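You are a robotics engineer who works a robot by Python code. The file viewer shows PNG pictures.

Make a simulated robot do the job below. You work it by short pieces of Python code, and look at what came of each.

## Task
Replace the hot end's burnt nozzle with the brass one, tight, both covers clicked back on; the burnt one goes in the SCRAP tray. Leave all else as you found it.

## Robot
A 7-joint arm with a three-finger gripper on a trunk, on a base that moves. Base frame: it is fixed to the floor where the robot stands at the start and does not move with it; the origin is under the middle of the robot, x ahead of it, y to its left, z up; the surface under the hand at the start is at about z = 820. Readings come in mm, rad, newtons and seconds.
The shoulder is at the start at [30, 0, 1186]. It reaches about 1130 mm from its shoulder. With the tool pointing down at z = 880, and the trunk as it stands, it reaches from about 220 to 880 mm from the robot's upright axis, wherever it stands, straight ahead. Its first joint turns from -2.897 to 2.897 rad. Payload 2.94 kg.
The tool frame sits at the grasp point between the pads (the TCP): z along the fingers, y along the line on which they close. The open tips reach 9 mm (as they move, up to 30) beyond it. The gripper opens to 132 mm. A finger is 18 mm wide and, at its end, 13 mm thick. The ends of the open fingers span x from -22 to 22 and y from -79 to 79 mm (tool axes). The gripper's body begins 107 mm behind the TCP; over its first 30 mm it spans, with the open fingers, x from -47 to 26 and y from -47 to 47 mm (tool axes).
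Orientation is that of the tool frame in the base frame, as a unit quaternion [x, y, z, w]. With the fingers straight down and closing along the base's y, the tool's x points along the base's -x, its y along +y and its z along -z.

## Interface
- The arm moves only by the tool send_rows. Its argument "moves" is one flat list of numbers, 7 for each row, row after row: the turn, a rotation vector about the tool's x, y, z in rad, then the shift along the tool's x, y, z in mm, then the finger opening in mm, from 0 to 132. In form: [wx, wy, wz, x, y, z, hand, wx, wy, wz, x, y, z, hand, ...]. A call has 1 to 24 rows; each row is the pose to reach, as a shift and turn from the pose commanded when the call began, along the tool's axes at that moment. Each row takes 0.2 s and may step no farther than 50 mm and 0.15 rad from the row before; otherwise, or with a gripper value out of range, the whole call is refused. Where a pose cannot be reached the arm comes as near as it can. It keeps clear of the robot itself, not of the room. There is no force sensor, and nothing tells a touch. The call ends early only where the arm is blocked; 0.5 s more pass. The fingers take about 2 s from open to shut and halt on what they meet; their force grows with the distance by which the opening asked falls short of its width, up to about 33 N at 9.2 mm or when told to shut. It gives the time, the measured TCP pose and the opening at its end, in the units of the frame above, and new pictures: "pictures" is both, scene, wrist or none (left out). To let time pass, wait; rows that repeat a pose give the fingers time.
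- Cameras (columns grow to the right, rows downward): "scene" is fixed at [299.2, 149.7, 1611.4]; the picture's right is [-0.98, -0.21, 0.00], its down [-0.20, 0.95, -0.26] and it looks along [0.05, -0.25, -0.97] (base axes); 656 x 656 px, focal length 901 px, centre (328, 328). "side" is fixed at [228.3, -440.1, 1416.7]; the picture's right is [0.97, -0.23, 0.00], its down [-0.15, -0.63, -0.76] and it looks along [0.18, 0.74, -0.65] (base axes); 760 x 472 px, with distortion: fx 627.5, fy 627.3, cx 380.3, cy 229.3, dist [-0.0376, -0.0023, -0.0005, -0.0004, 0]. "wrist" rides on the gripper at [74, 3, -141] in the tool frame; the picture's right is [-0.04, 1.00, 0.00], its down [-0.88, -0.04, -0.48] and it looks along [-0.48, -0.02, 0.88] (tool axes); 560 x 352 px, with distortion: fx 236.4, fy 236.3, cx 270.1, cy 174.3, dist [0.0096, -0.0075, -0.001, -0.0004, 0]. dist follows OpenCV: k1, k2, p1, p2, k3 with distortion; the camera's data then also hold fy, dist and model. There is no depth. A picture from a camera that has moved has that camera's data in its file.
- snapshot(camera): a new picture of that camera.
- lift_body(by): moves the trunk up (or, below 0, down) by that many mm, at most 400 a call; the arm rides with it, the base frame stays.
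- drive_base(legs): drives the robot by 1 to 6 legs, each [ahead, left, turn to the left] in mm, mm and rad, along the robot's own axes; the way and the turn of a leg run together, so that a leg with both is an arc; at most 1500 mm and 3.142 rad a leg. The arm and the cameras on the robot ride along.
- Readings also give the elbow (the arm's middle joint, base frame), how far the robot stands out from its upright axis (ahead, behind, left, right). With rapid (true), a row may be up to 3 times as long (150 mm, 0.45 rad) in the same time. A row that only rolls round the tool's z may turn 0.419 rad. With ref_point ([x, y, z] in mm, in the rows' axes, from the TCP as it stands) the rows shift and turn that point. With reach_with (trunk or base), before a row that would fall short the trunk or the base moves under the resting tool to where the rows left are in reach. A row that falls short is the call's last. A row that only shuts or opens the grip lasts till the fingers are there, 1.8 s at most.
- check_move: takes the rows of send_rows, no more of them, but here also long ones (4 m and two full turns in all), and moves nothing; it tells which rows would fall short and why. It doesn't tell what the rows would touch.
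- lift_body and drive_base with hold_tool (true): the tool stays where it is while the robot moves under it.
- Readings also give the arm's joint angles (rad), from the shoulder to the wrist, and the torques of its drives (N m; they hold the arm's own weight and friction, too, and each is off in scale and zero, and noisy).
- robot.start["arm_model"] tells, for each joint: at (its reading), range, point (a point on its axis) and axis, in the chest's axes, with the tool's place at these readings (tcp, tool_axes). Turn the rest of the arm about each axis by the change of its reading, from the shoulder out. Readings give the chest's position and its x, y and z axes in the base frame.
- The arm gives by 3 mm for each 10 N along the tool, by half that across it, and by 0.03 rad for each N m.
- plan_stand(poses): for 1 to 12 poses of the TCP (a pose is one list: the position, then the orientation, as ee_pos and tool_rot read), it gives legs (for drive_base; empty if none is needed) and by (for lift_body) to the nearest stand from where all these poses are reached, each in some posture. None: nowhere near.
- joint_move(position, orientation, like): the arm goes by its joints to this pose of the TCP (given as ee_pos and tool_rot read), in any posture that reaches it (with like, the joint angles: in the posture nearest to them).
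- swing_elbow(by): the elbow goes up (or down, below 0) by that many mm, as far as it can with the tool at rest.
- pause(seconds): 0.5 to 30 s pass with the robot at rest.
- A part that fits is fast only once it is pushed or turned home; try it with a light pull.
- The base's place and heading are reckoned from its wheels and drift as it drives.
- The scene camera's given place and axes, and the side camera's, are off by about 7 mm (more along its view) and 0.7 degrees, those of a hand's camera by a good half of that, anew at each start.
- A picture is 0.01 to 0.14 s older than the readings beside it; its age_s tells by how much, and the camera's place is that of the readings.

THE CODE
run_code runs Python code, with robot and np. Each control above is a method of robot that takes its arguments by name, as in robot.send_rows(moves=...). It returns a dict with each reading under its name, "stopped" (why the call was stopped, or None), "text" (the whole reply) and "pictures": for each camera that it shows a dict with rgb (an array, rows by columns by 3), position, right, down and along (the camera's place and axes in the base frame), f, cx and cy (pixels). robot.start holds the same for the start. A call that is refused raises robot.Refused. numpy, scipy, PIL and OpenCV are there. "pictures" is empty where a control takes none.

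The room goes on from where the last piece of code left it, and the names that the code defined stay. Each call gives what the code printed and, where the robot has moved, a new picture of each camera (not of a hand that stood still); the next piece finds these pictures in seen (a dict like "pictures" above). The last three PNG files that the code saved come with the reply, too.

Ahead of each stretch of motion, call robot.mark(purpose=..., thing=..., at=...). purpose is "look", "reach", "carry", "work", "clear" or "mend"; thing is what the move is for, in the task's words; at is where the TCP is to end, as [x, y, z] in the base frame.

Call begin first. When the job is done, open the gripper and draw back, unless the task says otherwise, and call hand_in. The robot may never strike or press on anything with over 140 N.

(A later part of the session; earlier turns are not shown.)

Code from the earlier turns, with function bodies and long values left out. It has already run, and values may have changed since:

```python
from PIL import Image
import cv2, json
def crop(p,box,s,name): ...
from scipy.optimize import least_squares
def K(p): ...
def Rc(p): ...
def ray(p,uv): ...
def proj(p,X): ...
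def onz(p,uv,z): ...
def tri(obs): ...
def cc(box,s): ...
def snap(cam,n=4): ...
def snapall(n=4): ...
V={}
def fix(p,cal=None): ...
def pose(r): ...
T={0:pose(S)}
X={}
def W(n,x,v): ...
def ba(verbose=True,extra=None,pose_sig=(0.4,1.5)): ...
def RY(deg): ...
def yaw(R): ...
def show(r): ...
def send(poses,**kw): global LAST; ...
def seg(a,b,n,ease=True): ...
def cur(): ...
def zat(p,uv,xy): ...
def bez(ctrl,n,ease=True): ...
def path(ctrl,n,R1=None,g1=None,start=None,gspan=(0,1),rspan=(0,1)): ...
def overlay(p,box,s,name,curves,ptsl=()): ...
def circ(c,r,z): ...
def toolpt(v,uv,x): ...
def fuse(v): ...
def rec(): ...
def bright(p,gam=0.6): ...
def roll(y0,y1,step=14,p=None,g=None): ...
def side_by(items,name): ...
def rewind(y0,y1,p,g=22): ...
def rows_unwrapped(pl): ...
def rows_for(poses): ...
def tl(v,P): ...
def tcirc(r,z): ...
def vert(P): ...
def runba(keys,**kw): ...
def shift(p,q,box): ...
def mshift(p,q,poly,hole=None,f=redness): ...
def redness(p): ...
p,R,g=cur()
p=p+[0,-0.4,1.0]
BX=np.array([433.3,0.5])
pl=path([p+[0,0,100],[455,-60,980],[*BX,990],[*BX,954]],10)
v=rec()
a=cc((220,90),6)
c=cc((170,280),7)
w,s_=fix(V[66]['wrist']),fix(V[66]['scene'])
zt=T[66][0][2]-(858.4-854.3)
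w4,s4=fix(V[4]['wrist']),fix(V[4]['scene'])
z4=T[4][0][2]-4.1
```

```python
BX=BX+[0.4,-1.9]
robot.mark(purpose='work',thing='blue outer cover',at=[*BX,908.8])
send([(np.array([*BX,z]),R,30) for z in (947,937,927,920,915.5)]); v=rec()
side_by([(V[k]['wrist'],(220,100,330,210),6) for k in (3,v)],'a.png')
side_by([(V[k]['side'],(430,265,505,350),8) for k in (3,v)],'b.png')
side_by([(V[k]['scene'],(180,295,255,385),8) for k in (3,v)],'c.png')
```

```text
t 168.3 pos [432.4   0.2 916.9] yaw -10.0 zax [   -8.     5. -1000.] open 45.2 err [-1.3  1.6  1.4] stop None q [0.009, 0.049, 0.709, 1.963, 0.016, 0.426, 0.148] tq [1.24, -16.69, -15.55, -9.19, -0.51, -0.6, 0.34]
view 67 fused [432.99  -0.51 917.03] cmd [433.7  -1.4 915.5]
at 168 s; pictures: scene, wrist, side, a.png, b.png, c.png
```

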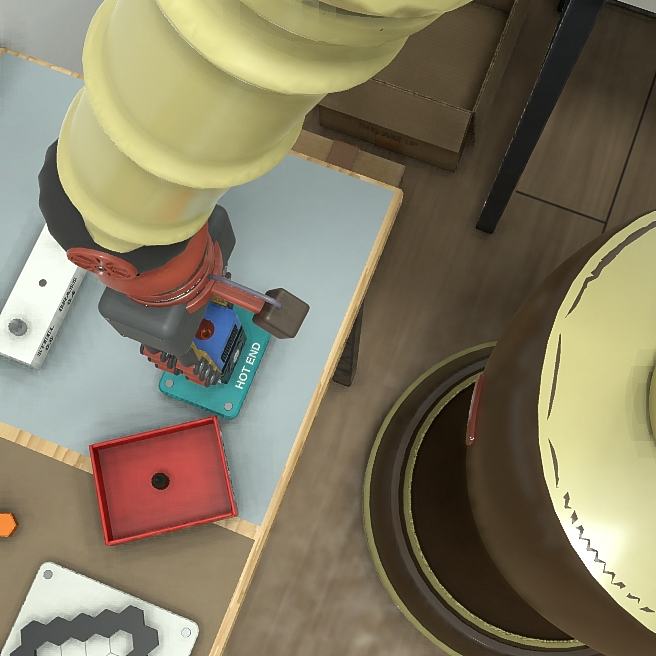

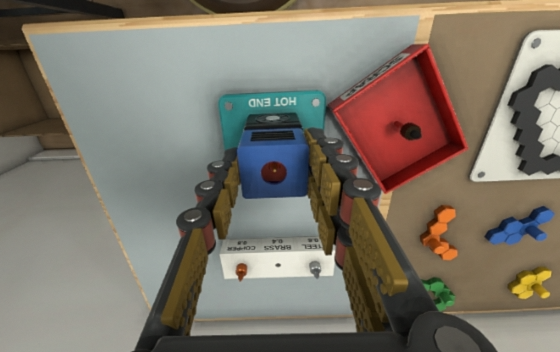

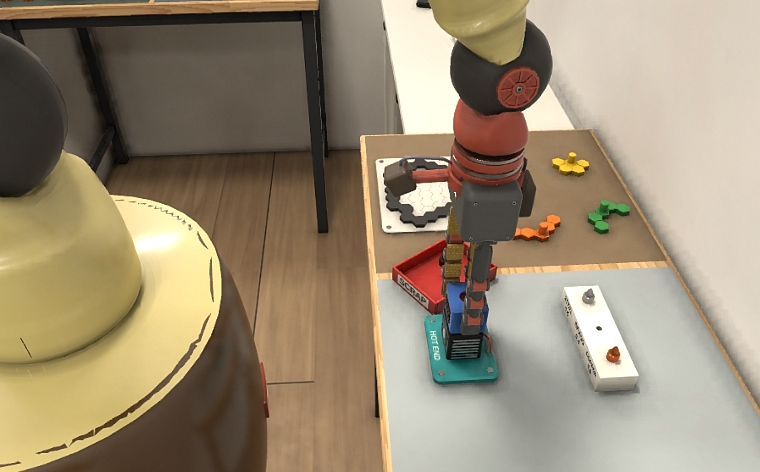

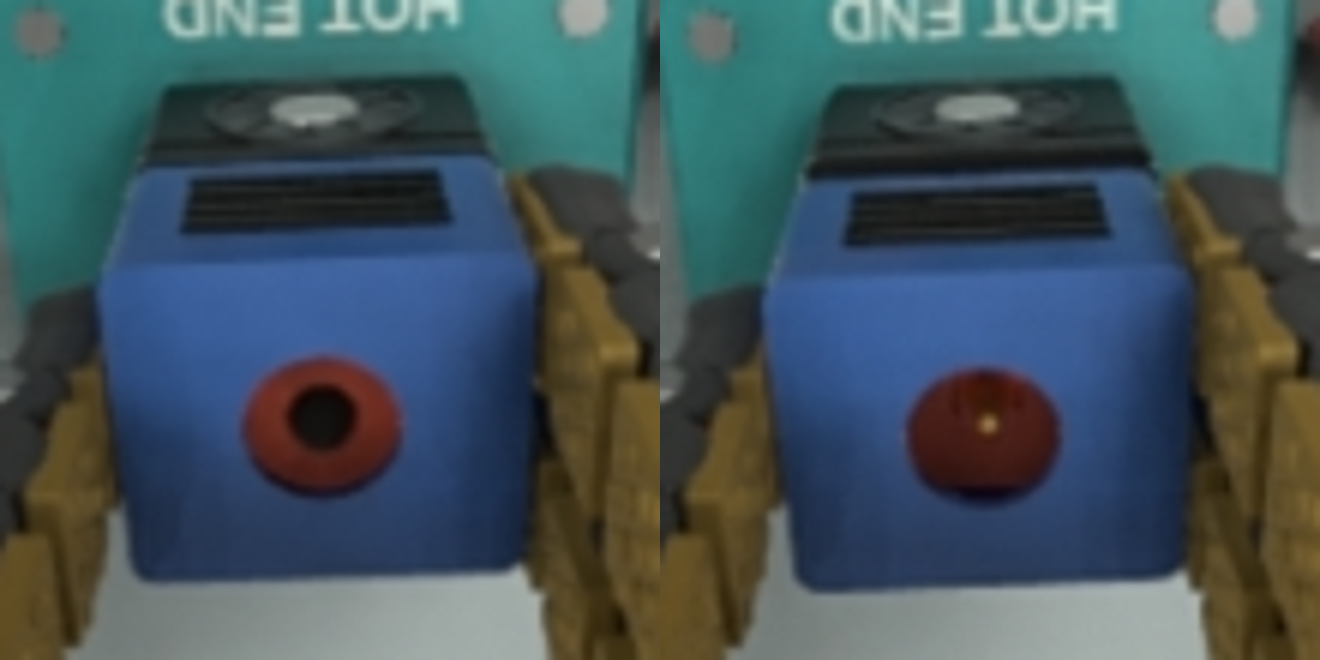

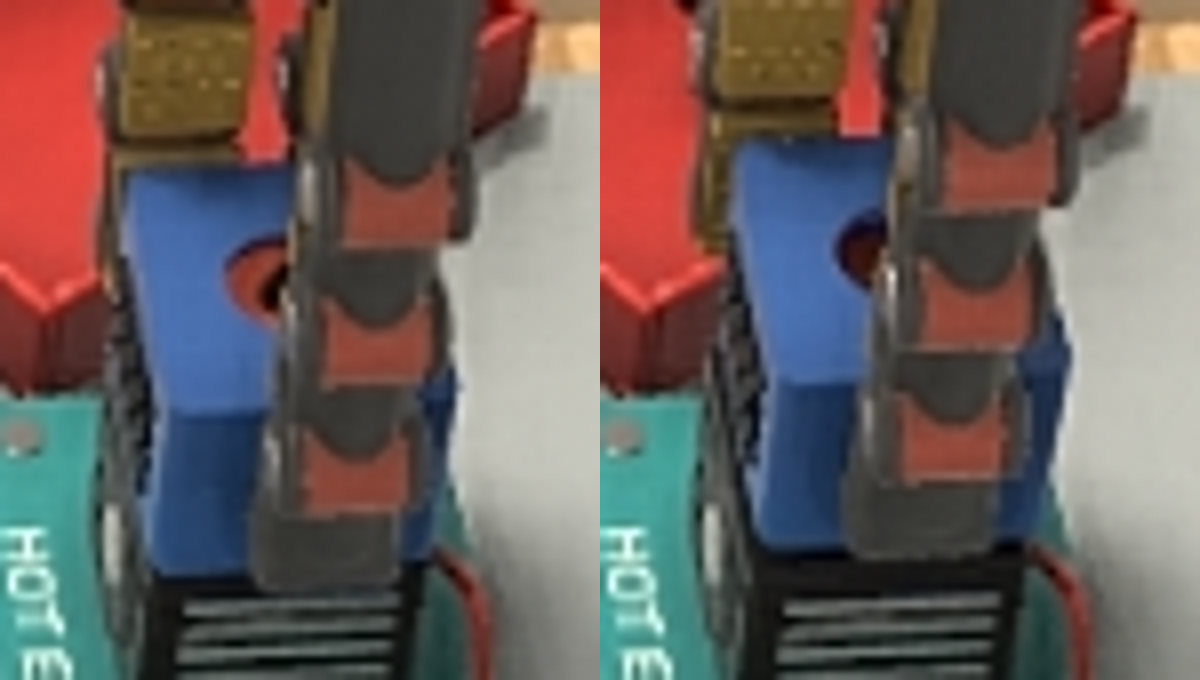

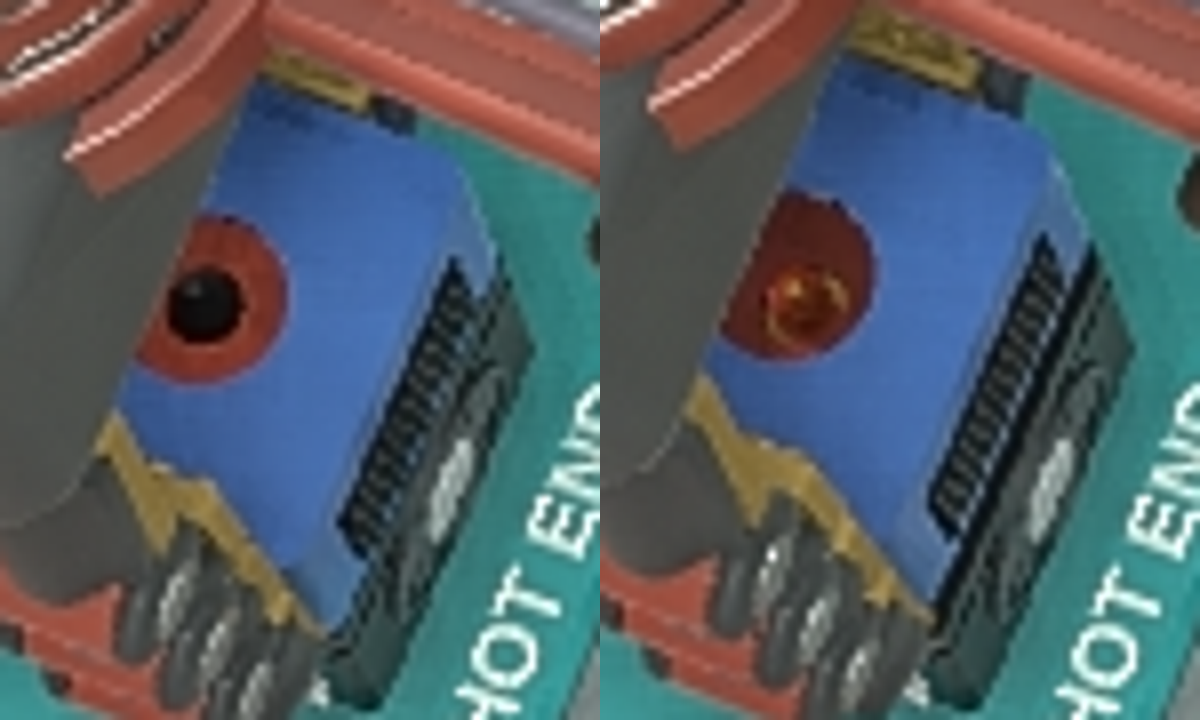

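```python
def blueness(p):
    x=p['rgb'].astype(np.float64); return x[...,2]-x[...,0]
from scipy.ndimage import map_coordinates,gaussian_filter
def mshift2(p,q,poly,t0,f=blueness,hole=None):
    A,B=gaussian_filter(f(p),.7),gaussian_filter(f(q),.7); m=np.zeros(A.shape,np.uint8); cv2.fillPoly(m,[np.array(poly,np.int32)],1)
    if hole: cv2.circle(m,hole[:2],hole[2],0,-1)
    ys,xs=np.nonzero(m)
    r=least_squares(lambda t: map_coordinates(B,[ys+t[1],xs+t[0]],order=3)*t[2]+t[3]-A[ys,xs],[t0[0],t0[1],1,0],x_scale=[1,1,.1,10],jac='3-point',loss='soft_l1',f_scale=5)
    return r.x[:2]
def disp(ref,k,t_sc=(0.01,0.01),t_sd=(0.01,0.01)):
    d1=mshift2(V[ref]['scene'],V[k]['scene'],[(207,312),(240,316),(226,362),(205,352)],t_sc,hole=(205,333,6))
    d2=mshift2(V[ref]['side'],V[k]['side'],[(443,286),(460,286),(460,340),(445,340)],t_sd)
    P=np.array([425,0,900.]); cs=[fix(V[k]['scene']),fix(V[k]['side'])]
    r=least_squares(lambda d: np.r_[proj(cs[0],P+d)[0]-proj(cs[0],P)[0]-d1,proj(cs[1],P+d)[0]-proj(cs[1],P)[0]-d2],np.zeros(3))
    return d1,d2,r.x,r.fun
print(disp(3,67,(-1.75,-3),(0.6,-3.5)))
```

```text
(array([-1.73, -2.87]), array([ 1.02, -3.41]), array([ 0.65, -0.69,  6.1 ]), array([ 0.15,  0.07,  0.22, -0.04]))
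at 168 s; pictures: none, as the robot has not moved
```

```python
BX=BX+[-0.6,0.7]
send([(np.array([*BX,z]),R,30) for z in (913.5,911,908,905,902.5)]); v=rec()
print(disp(3,v))
side_by([(V[k]['wrist'],(220,100,330,210),6) for k in (3,v)],'a.png')
side_by([(V[k]['side'],(430,265,505,350),8) for k in (3,v)],'b.png')
side_by([(V[k]['scene'],(180,295,255,385),8) for k in (3,v)],'c.png')
```

```text
t 169.5 pos [432.2   0.3 910.3] yaw -9.9 zax [   -8.     3. -1000.] open 45.2 err [-0.9  1.   7.8] stop None q [0.005, 0.065, 0.716, 1.953, 0.012, 0.414, 0.155] tq [1.82, -9.68, -9.92, -6.91, -0.45, -1.66, 0.47]
view 68 fused [432.35   0.81 911.44] cmd [433.1  -0.7 902.5]
(array([ 0.01, -0.02]), array([-0.01, -0.07]), array([-0.02,  0.01,  0.11]), array([-0., -0., -0.,  0.]))
at 170 s; pictures: scene, wrist, side, a.png, b.png, c.png
```

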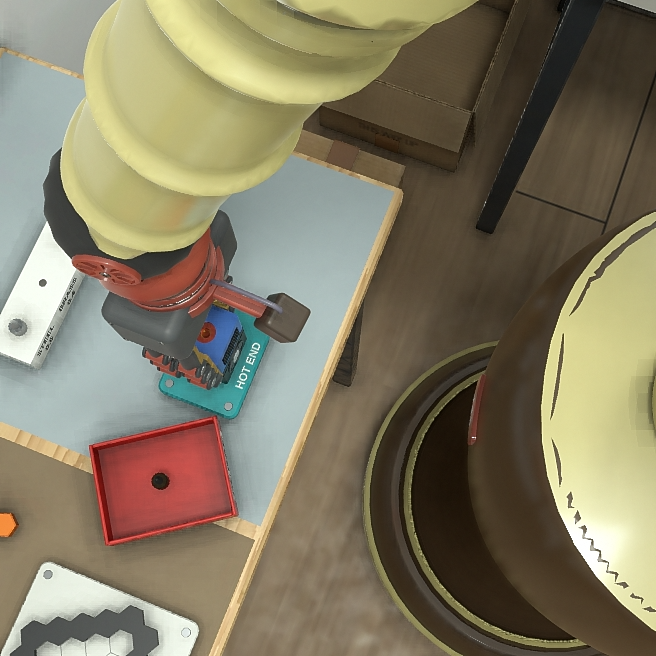

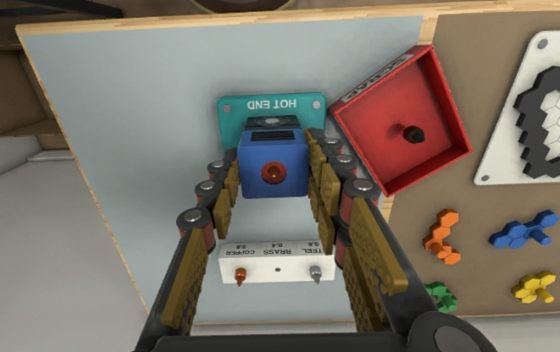

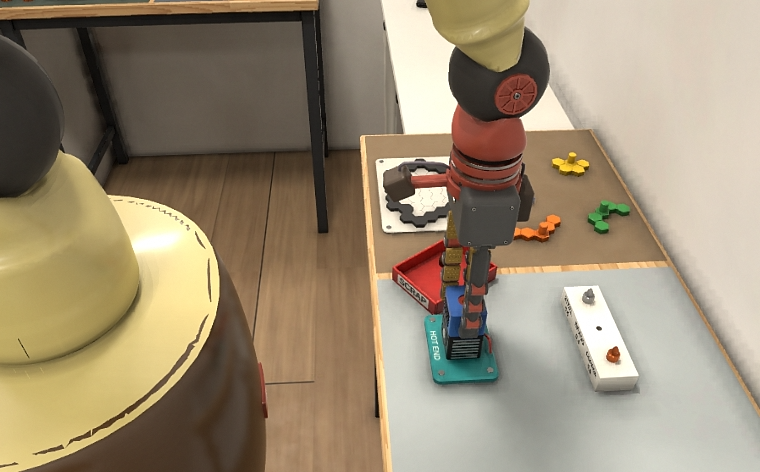

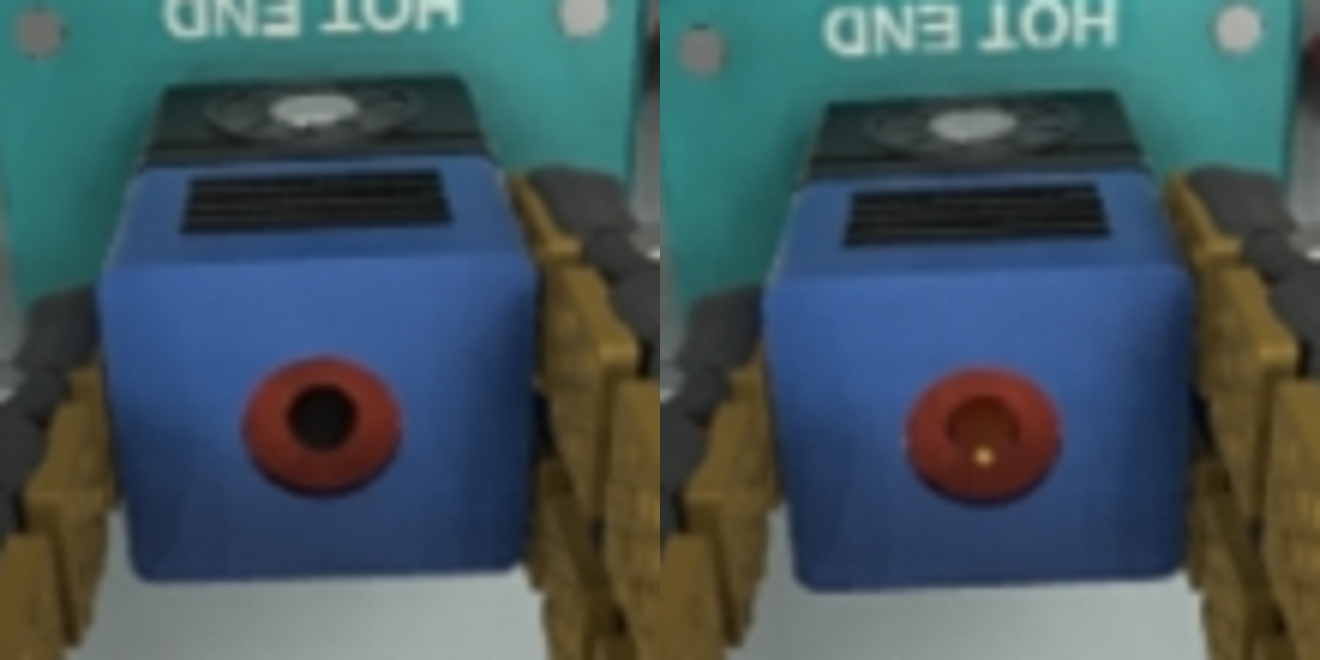

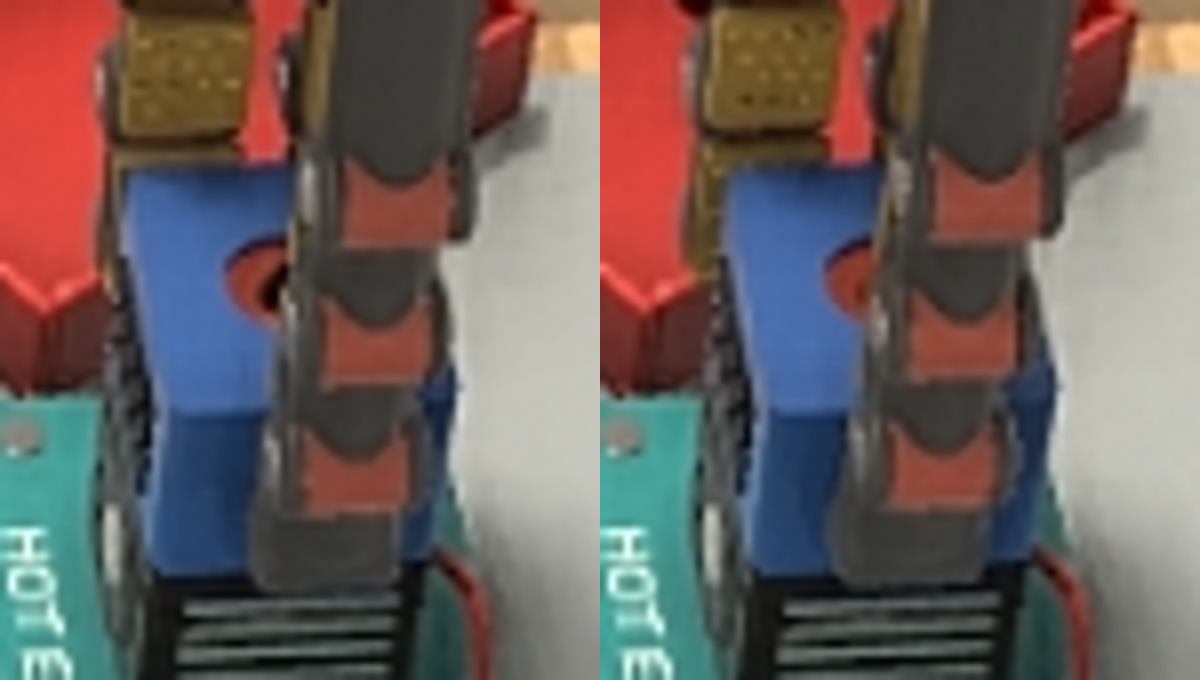

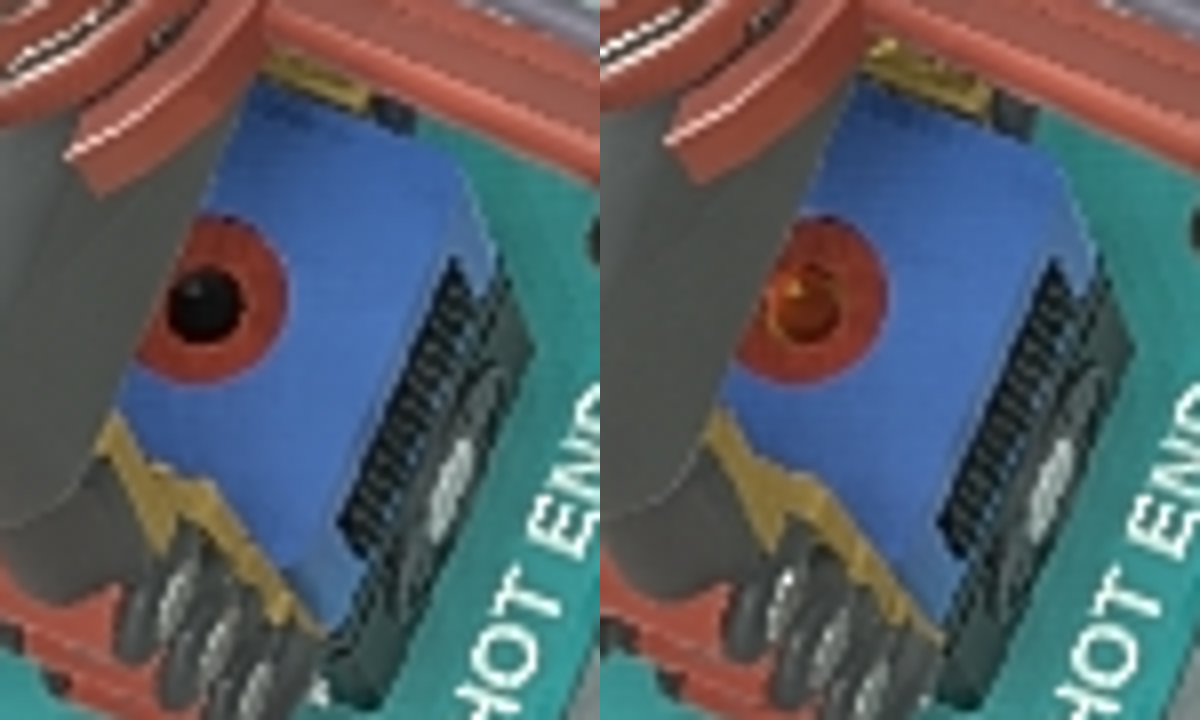

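```python
send([(np.array([*BX,z]),R,30) for z in (908,911.8)]); v=rec()
d=disp(3,v); print(d)
if abs(d[2][2])<0.4:
    p=np.array([*BX,910.2])
    robot.mark(purpose='clear',thing='blue outer cover',at=[*BX,910.2])
    send([(p,R,30),(p,R,62)]); v=rec()
    print(disp(2,v))
side_by([(V[k]['side'],(430,265,505,350),8) for k in (2,v)],'b.png')
```

```text
t 170.1 pos [432.2   0.3 910.3] yaw -9.9 zax [   -8.     5. -1000.] open 45.2 err [-0.9  1.  -1.5] stop None q [0.007, 0.058, 0.716, 1.958, 0.014, 0.414, 0.152] tq [2.63, -19.27, -17.47, -10.4, -0.55, -0.44, 0.26]
view 69 fused [432.39   0.86 911.48] cmd [433.1  -0.7 911.8]
(array([ 0.  , -0.04]), array([-0.01, -0.05]), array([-0.02, -0.01,  0.1 ]), array([ 0.01,  0.  ,  0.01, -0.  ]))
t 171.4 pos [433.2  -0.6 908. ] yaw -9.9 zax [  -10.     3. -1000.] open 61.9 err [ 0.1  0.1 -2.2] stop None q [0.007, 0.059, 0.717, 1.958, 0.01, 0.41, 0.155] tq [0.6, -18.45, -16.98, -8.53, -0.22, 0.17, 0.35]
view 70 fused [432.95  -0.99 908.79] cmd [433.1  -0.7 910.2]
(array([-0.01, -0.  ]), array([ 0.07, -0.07]), array([0.02, 0.01, 0.08]), array([-0.03, -0.01, -0.05,  0.01]))
at 171 s; pictures: scene, wrist, side, b.png
```

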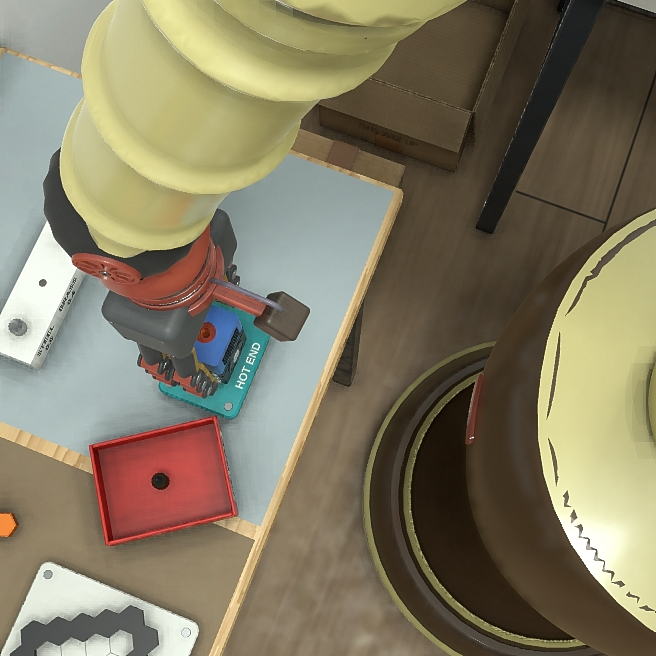

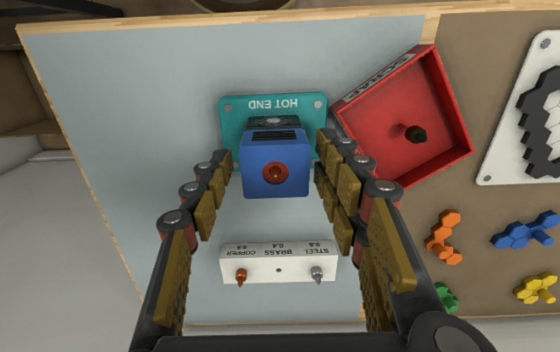

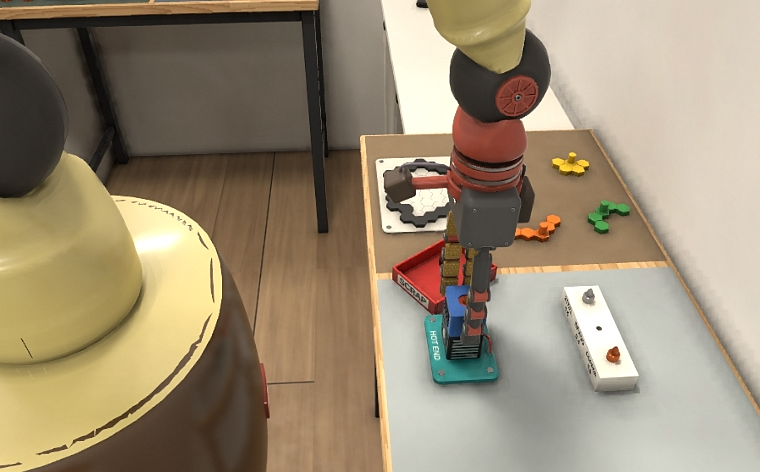

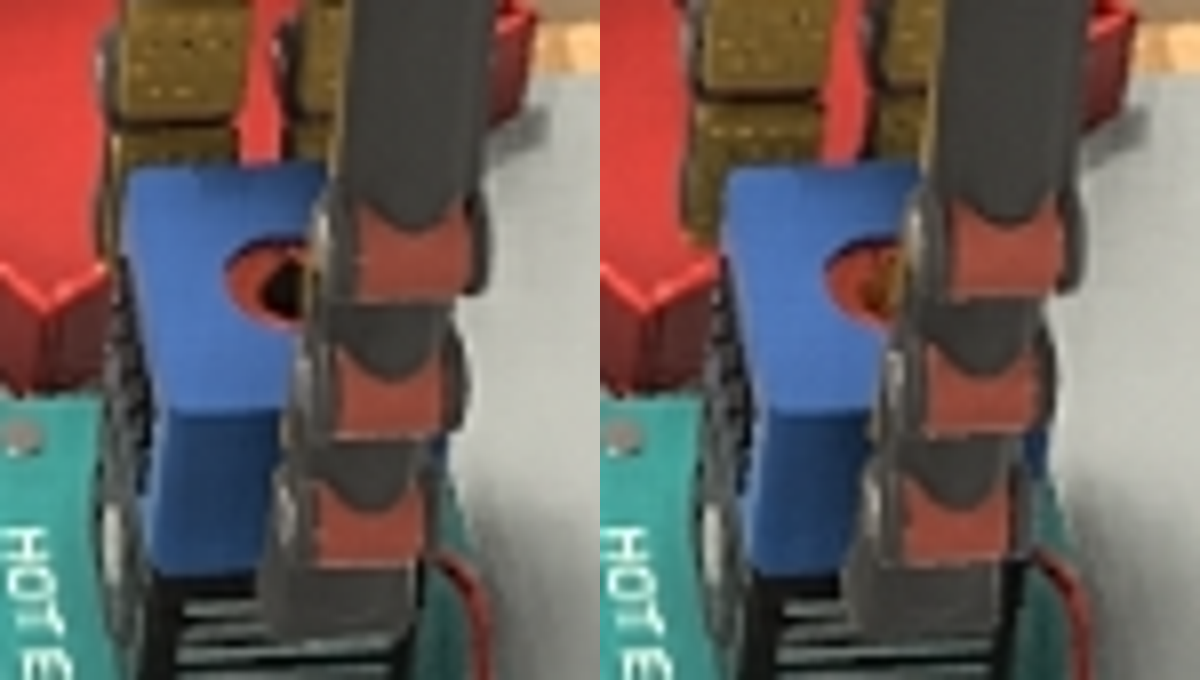

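```python
p,R,g=cur()
END=np.array([470,-70,1040.])
robot.mark(purpose='clear',thing='blue outer cover',at=list(END))
pl=[(p+[0,0,12],R,64),(p+[0,0,36],R,72)]
pl+=path([p+[0,0,90],END],6,g1=132,start=pl[-1])
send(pl); v=rec()
print('blue',disp(0,v))
def greenish(p):
    x=p['rgb'].astype(np.float64); return x[...,0]
sq=[(200,328),(211,328),(211,339),(200,339)]
for k in (1,2,3,5,6,7): print(k,'red hole vs start',mshift2(V[0]['scene'],V[k]['scene'],sq,(0.01,0.01),f=greenish))
side_by([(V[k]['side'],(430,275,505,370),8) for k in (0,v)],'a.png')
side_by([(V[k]['scene'],(175,295,255,385),8) for k in (0,v)],'b.png')
side_by([(V[k]['scene'],(192,320,218,346),24) for k in (0,v)],'c.png')
```

```text
t 173.6 pos [ 471.1  -70.5 1040.4] yaw -9.9 zax [   -4.    -2. -1000.] open 132.2 err [ 1.1 -0.5  0.4] stop None q [0.162, -0.038, 0.541, 1.904, 0.002, 0.737, 0.01] tq [0.88, -17.91, -17.44, -11.68, -0.09, 0.07, 0.32]
view 71 fused [ 470.95  -70.15 1040.35] cmd [ 470.  -70. 1040.]
blue (array([-0.01, -0.  ]), array([ 0.01, -0.02]), array([0.  , 0.  , 0.03]), array([-0., -0., -0.,  0.]))
1 red hole vs start [-0.12 -0.01]
2 red hole vs start [0.04 0.04]
3 red hole vs start [0.03 0.05]
5 red hole vs start [ 0.26 -0.28]
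6 red hole vs start [ 0.06 -0.23]
7 red hole vs start [-0.15  0.01]
at 174 s; pictures: scene, wrist, side, a.png, b.png, c.png
```

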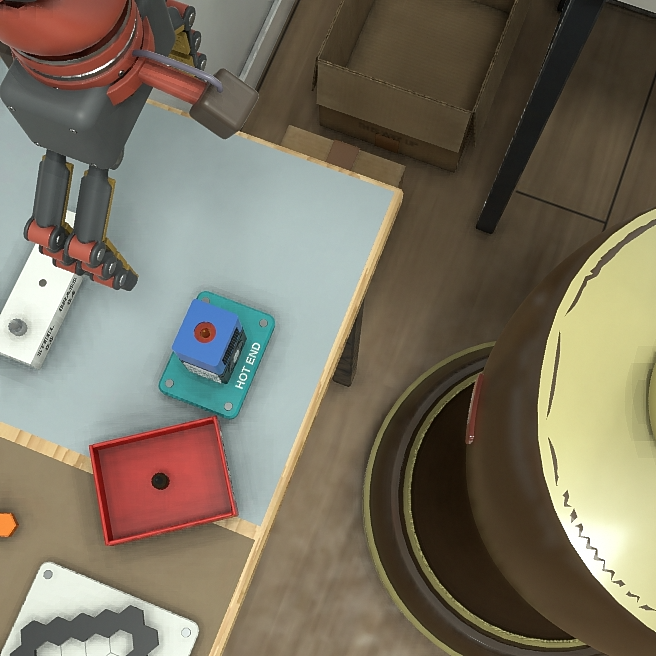

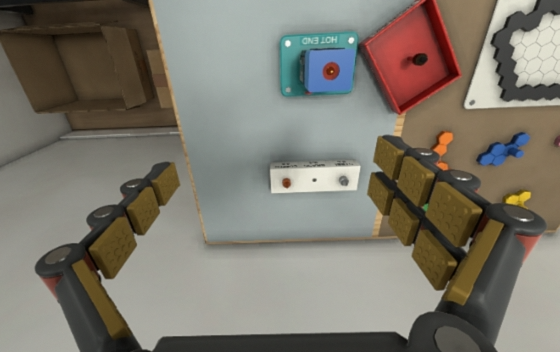

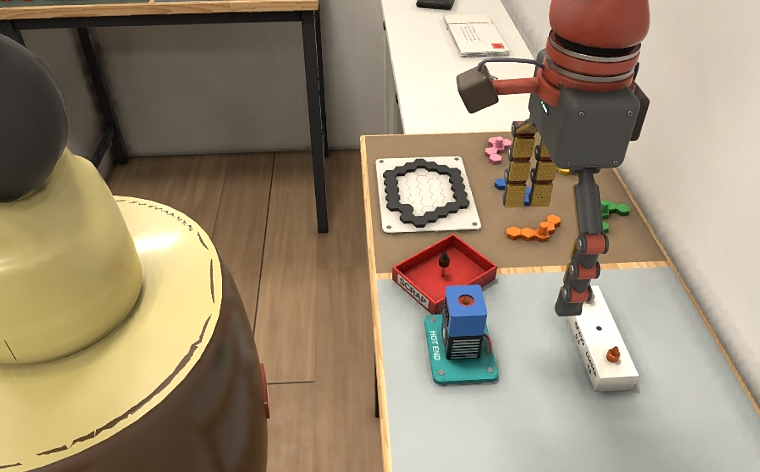

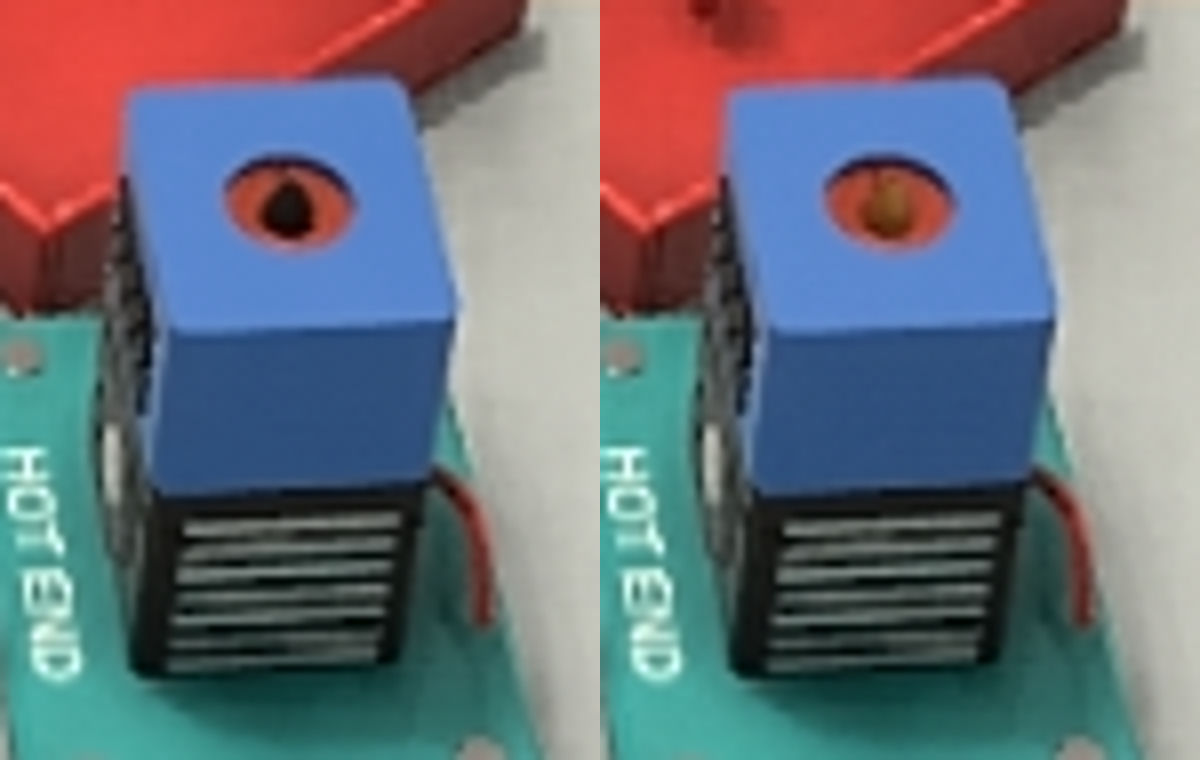

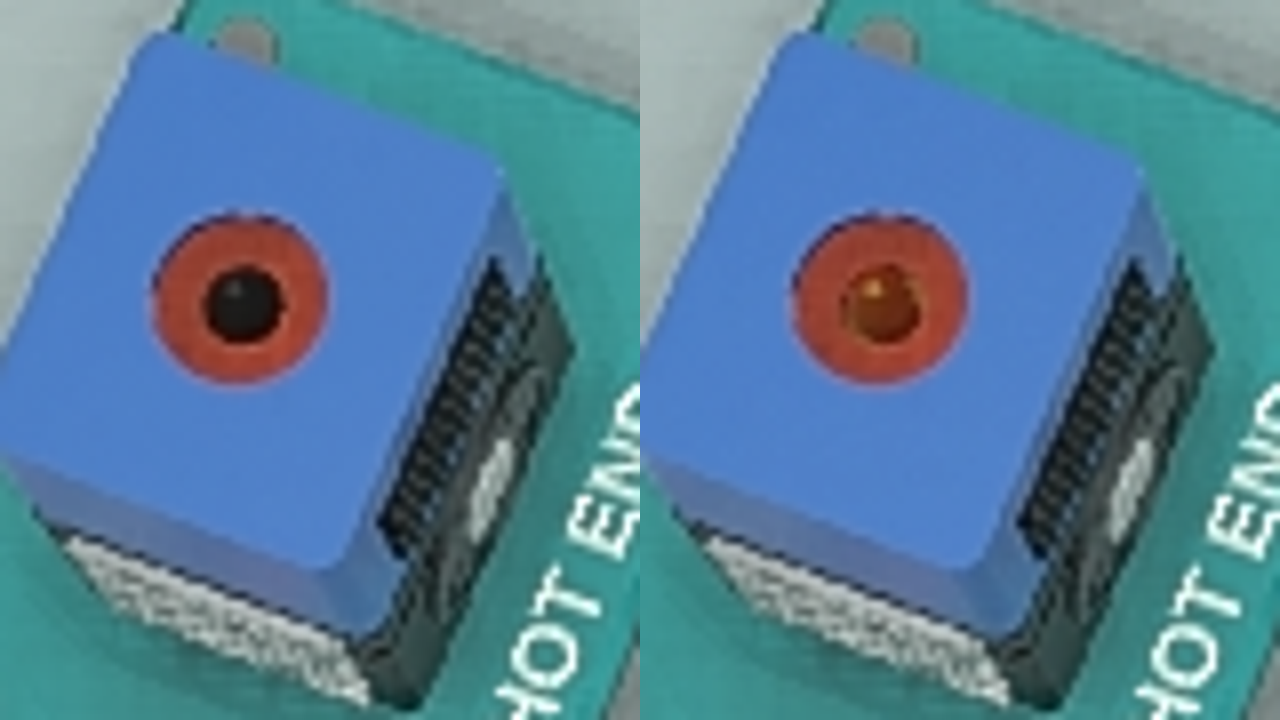

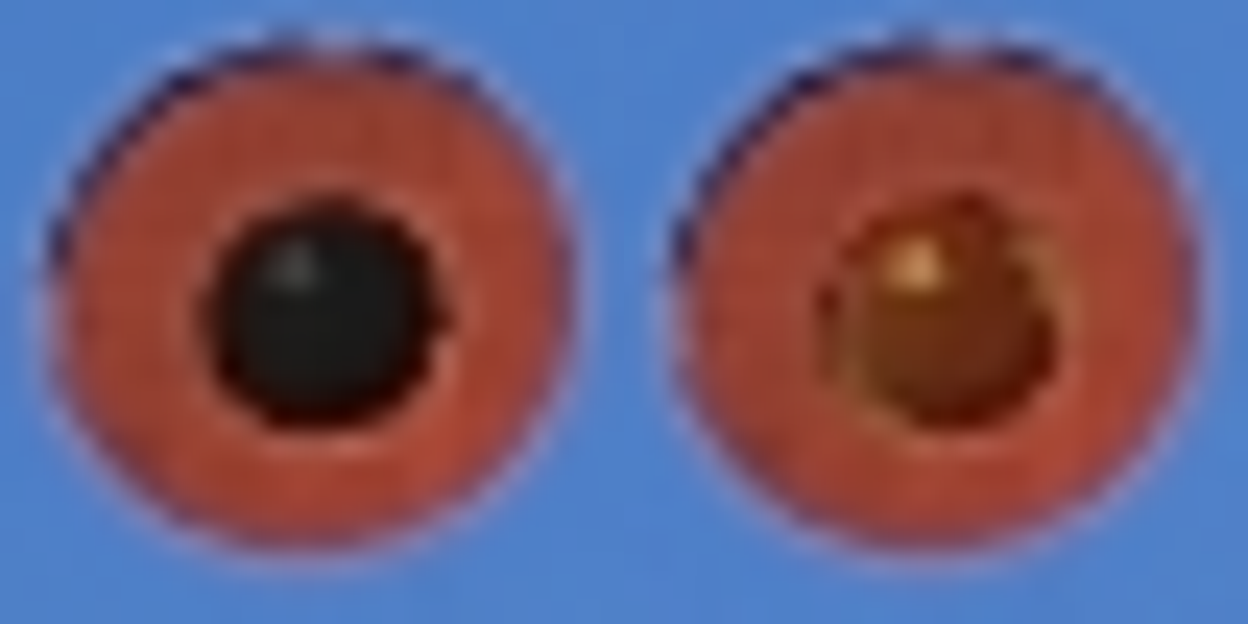

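```python
def ring_fit(p,ch):
    x=p['rgb'].astype(float); A={'r':x[...,0],'rb':x[...,0]-x[...,1]}[ch]
    th=np.linspace(0,2*np.pi,48,endpoint=False); rr=np.linspace(3.2,6.8,73); c=np.array([205.0,332.7]); P=[]
    for t in th:
        pr=map_coordinates(gaussian_filter(A,.5),[c[1]+rr*np.sin(t),c[0]+rr*np.cos(t)],order=3); gdt=np.gradient(pr); i=np.argmax(gdt)
        P.append([c[0]+rr[i]*np.cos(t),c[1]+rr[i]*np.sin(t),gdt[i]])
    P=np.array(P); r=least_squares(lambda q:(np.hypot(P[:,0]-q[0],P[:,1]-q[1])-q[2]),[*c,4.8],loss='cauchy',f_scale=.15)
    return r.x
for k in (0,1,5,59,64,71): print(k,ring_fit(V[k]['scene'],'r'),ring_fit(V[k]['scene'],'rb'))
side_by([(V[k]['side'],(455,291,477,311),22) for k in (0,64,71)],'a.png')
side_by([(V[k]['scene'],(196,324,214,342),22) for k in (0,5,64,71)],'b.png')
d=np.abs(V[71]['side']['rgb'].astype(int)-V[0]['side']['rgb'].astype(int)).max(2)
Image.fromarray(np.clip(d*3,0,255).astype(np.uint8)).resize((1140,708)).save('c.png')
```

```text
0 [204.96 332.69   4.9 ] [204.97 332.74   4.59]
1 [205.   332.67   4.9 ] [205.   332.72   4.56]
5 [205.14 332.4    4.9 ] [205.12 332.41   4.57]
59 [204.31 332.54   5.01] [204.42 332.53   5.23]
64 [204.94 332.6    4.98] [204.92 332.52   5.4 ]
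71 [204.93 332.54   4.99] [204.78 332.46   5.36]
at 174 s; pictures: a.png, b.png, c.png
```

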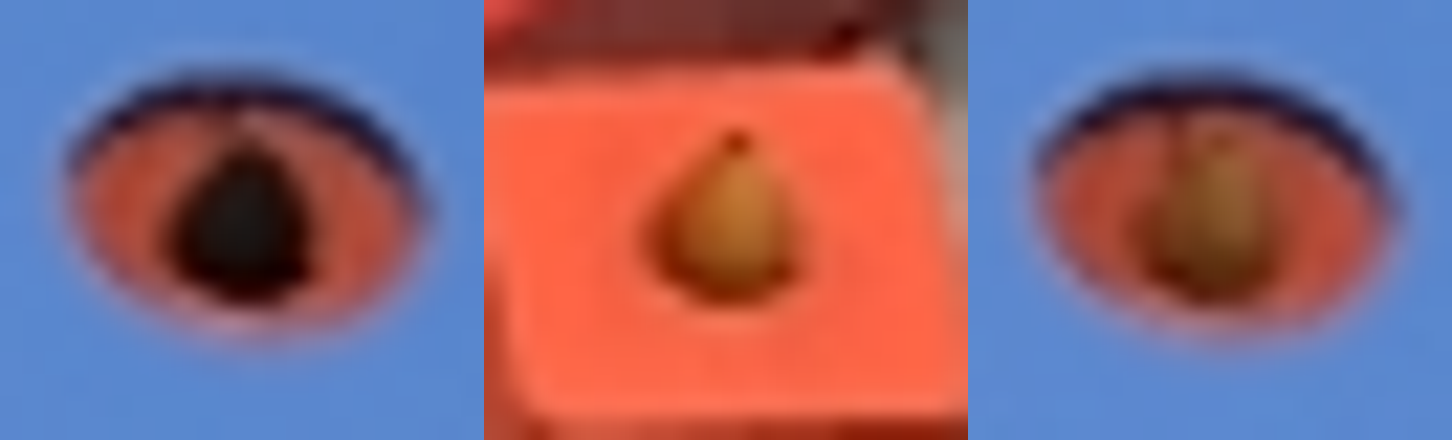

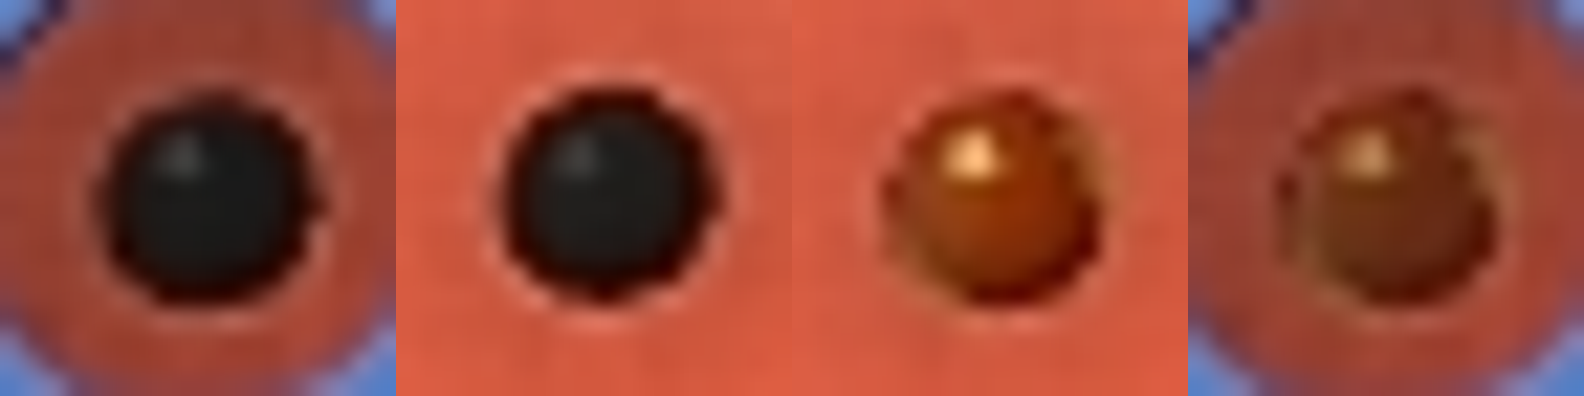

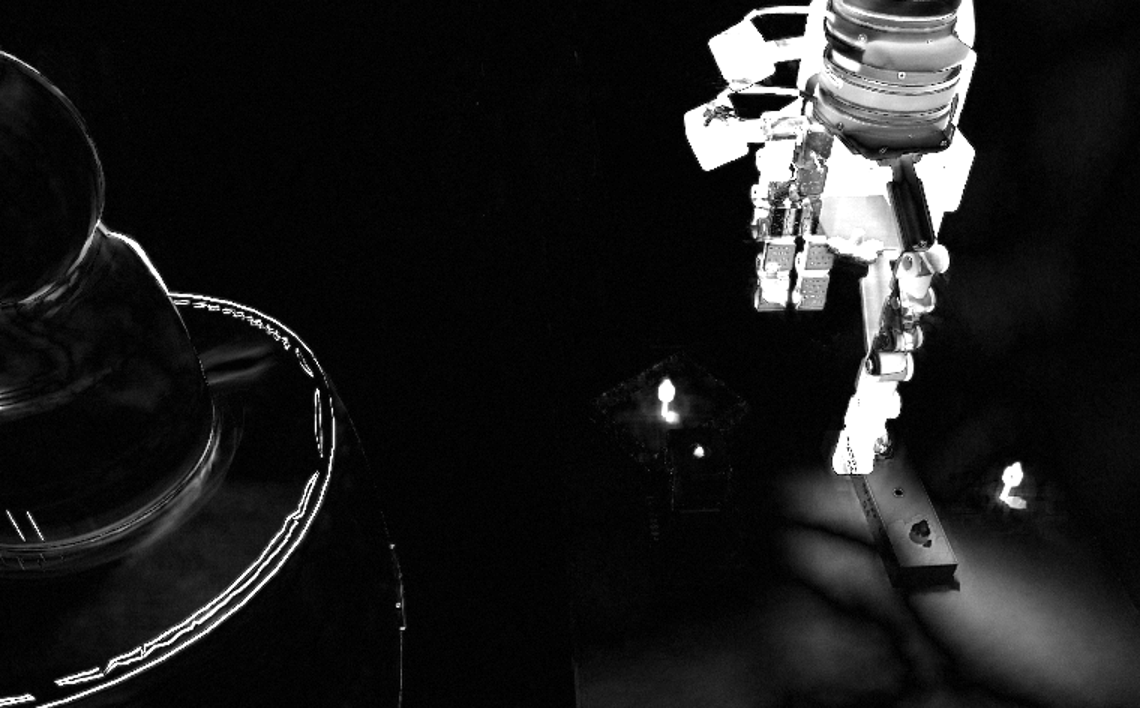

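Request:
hand_in()

```text
Handed in.
```

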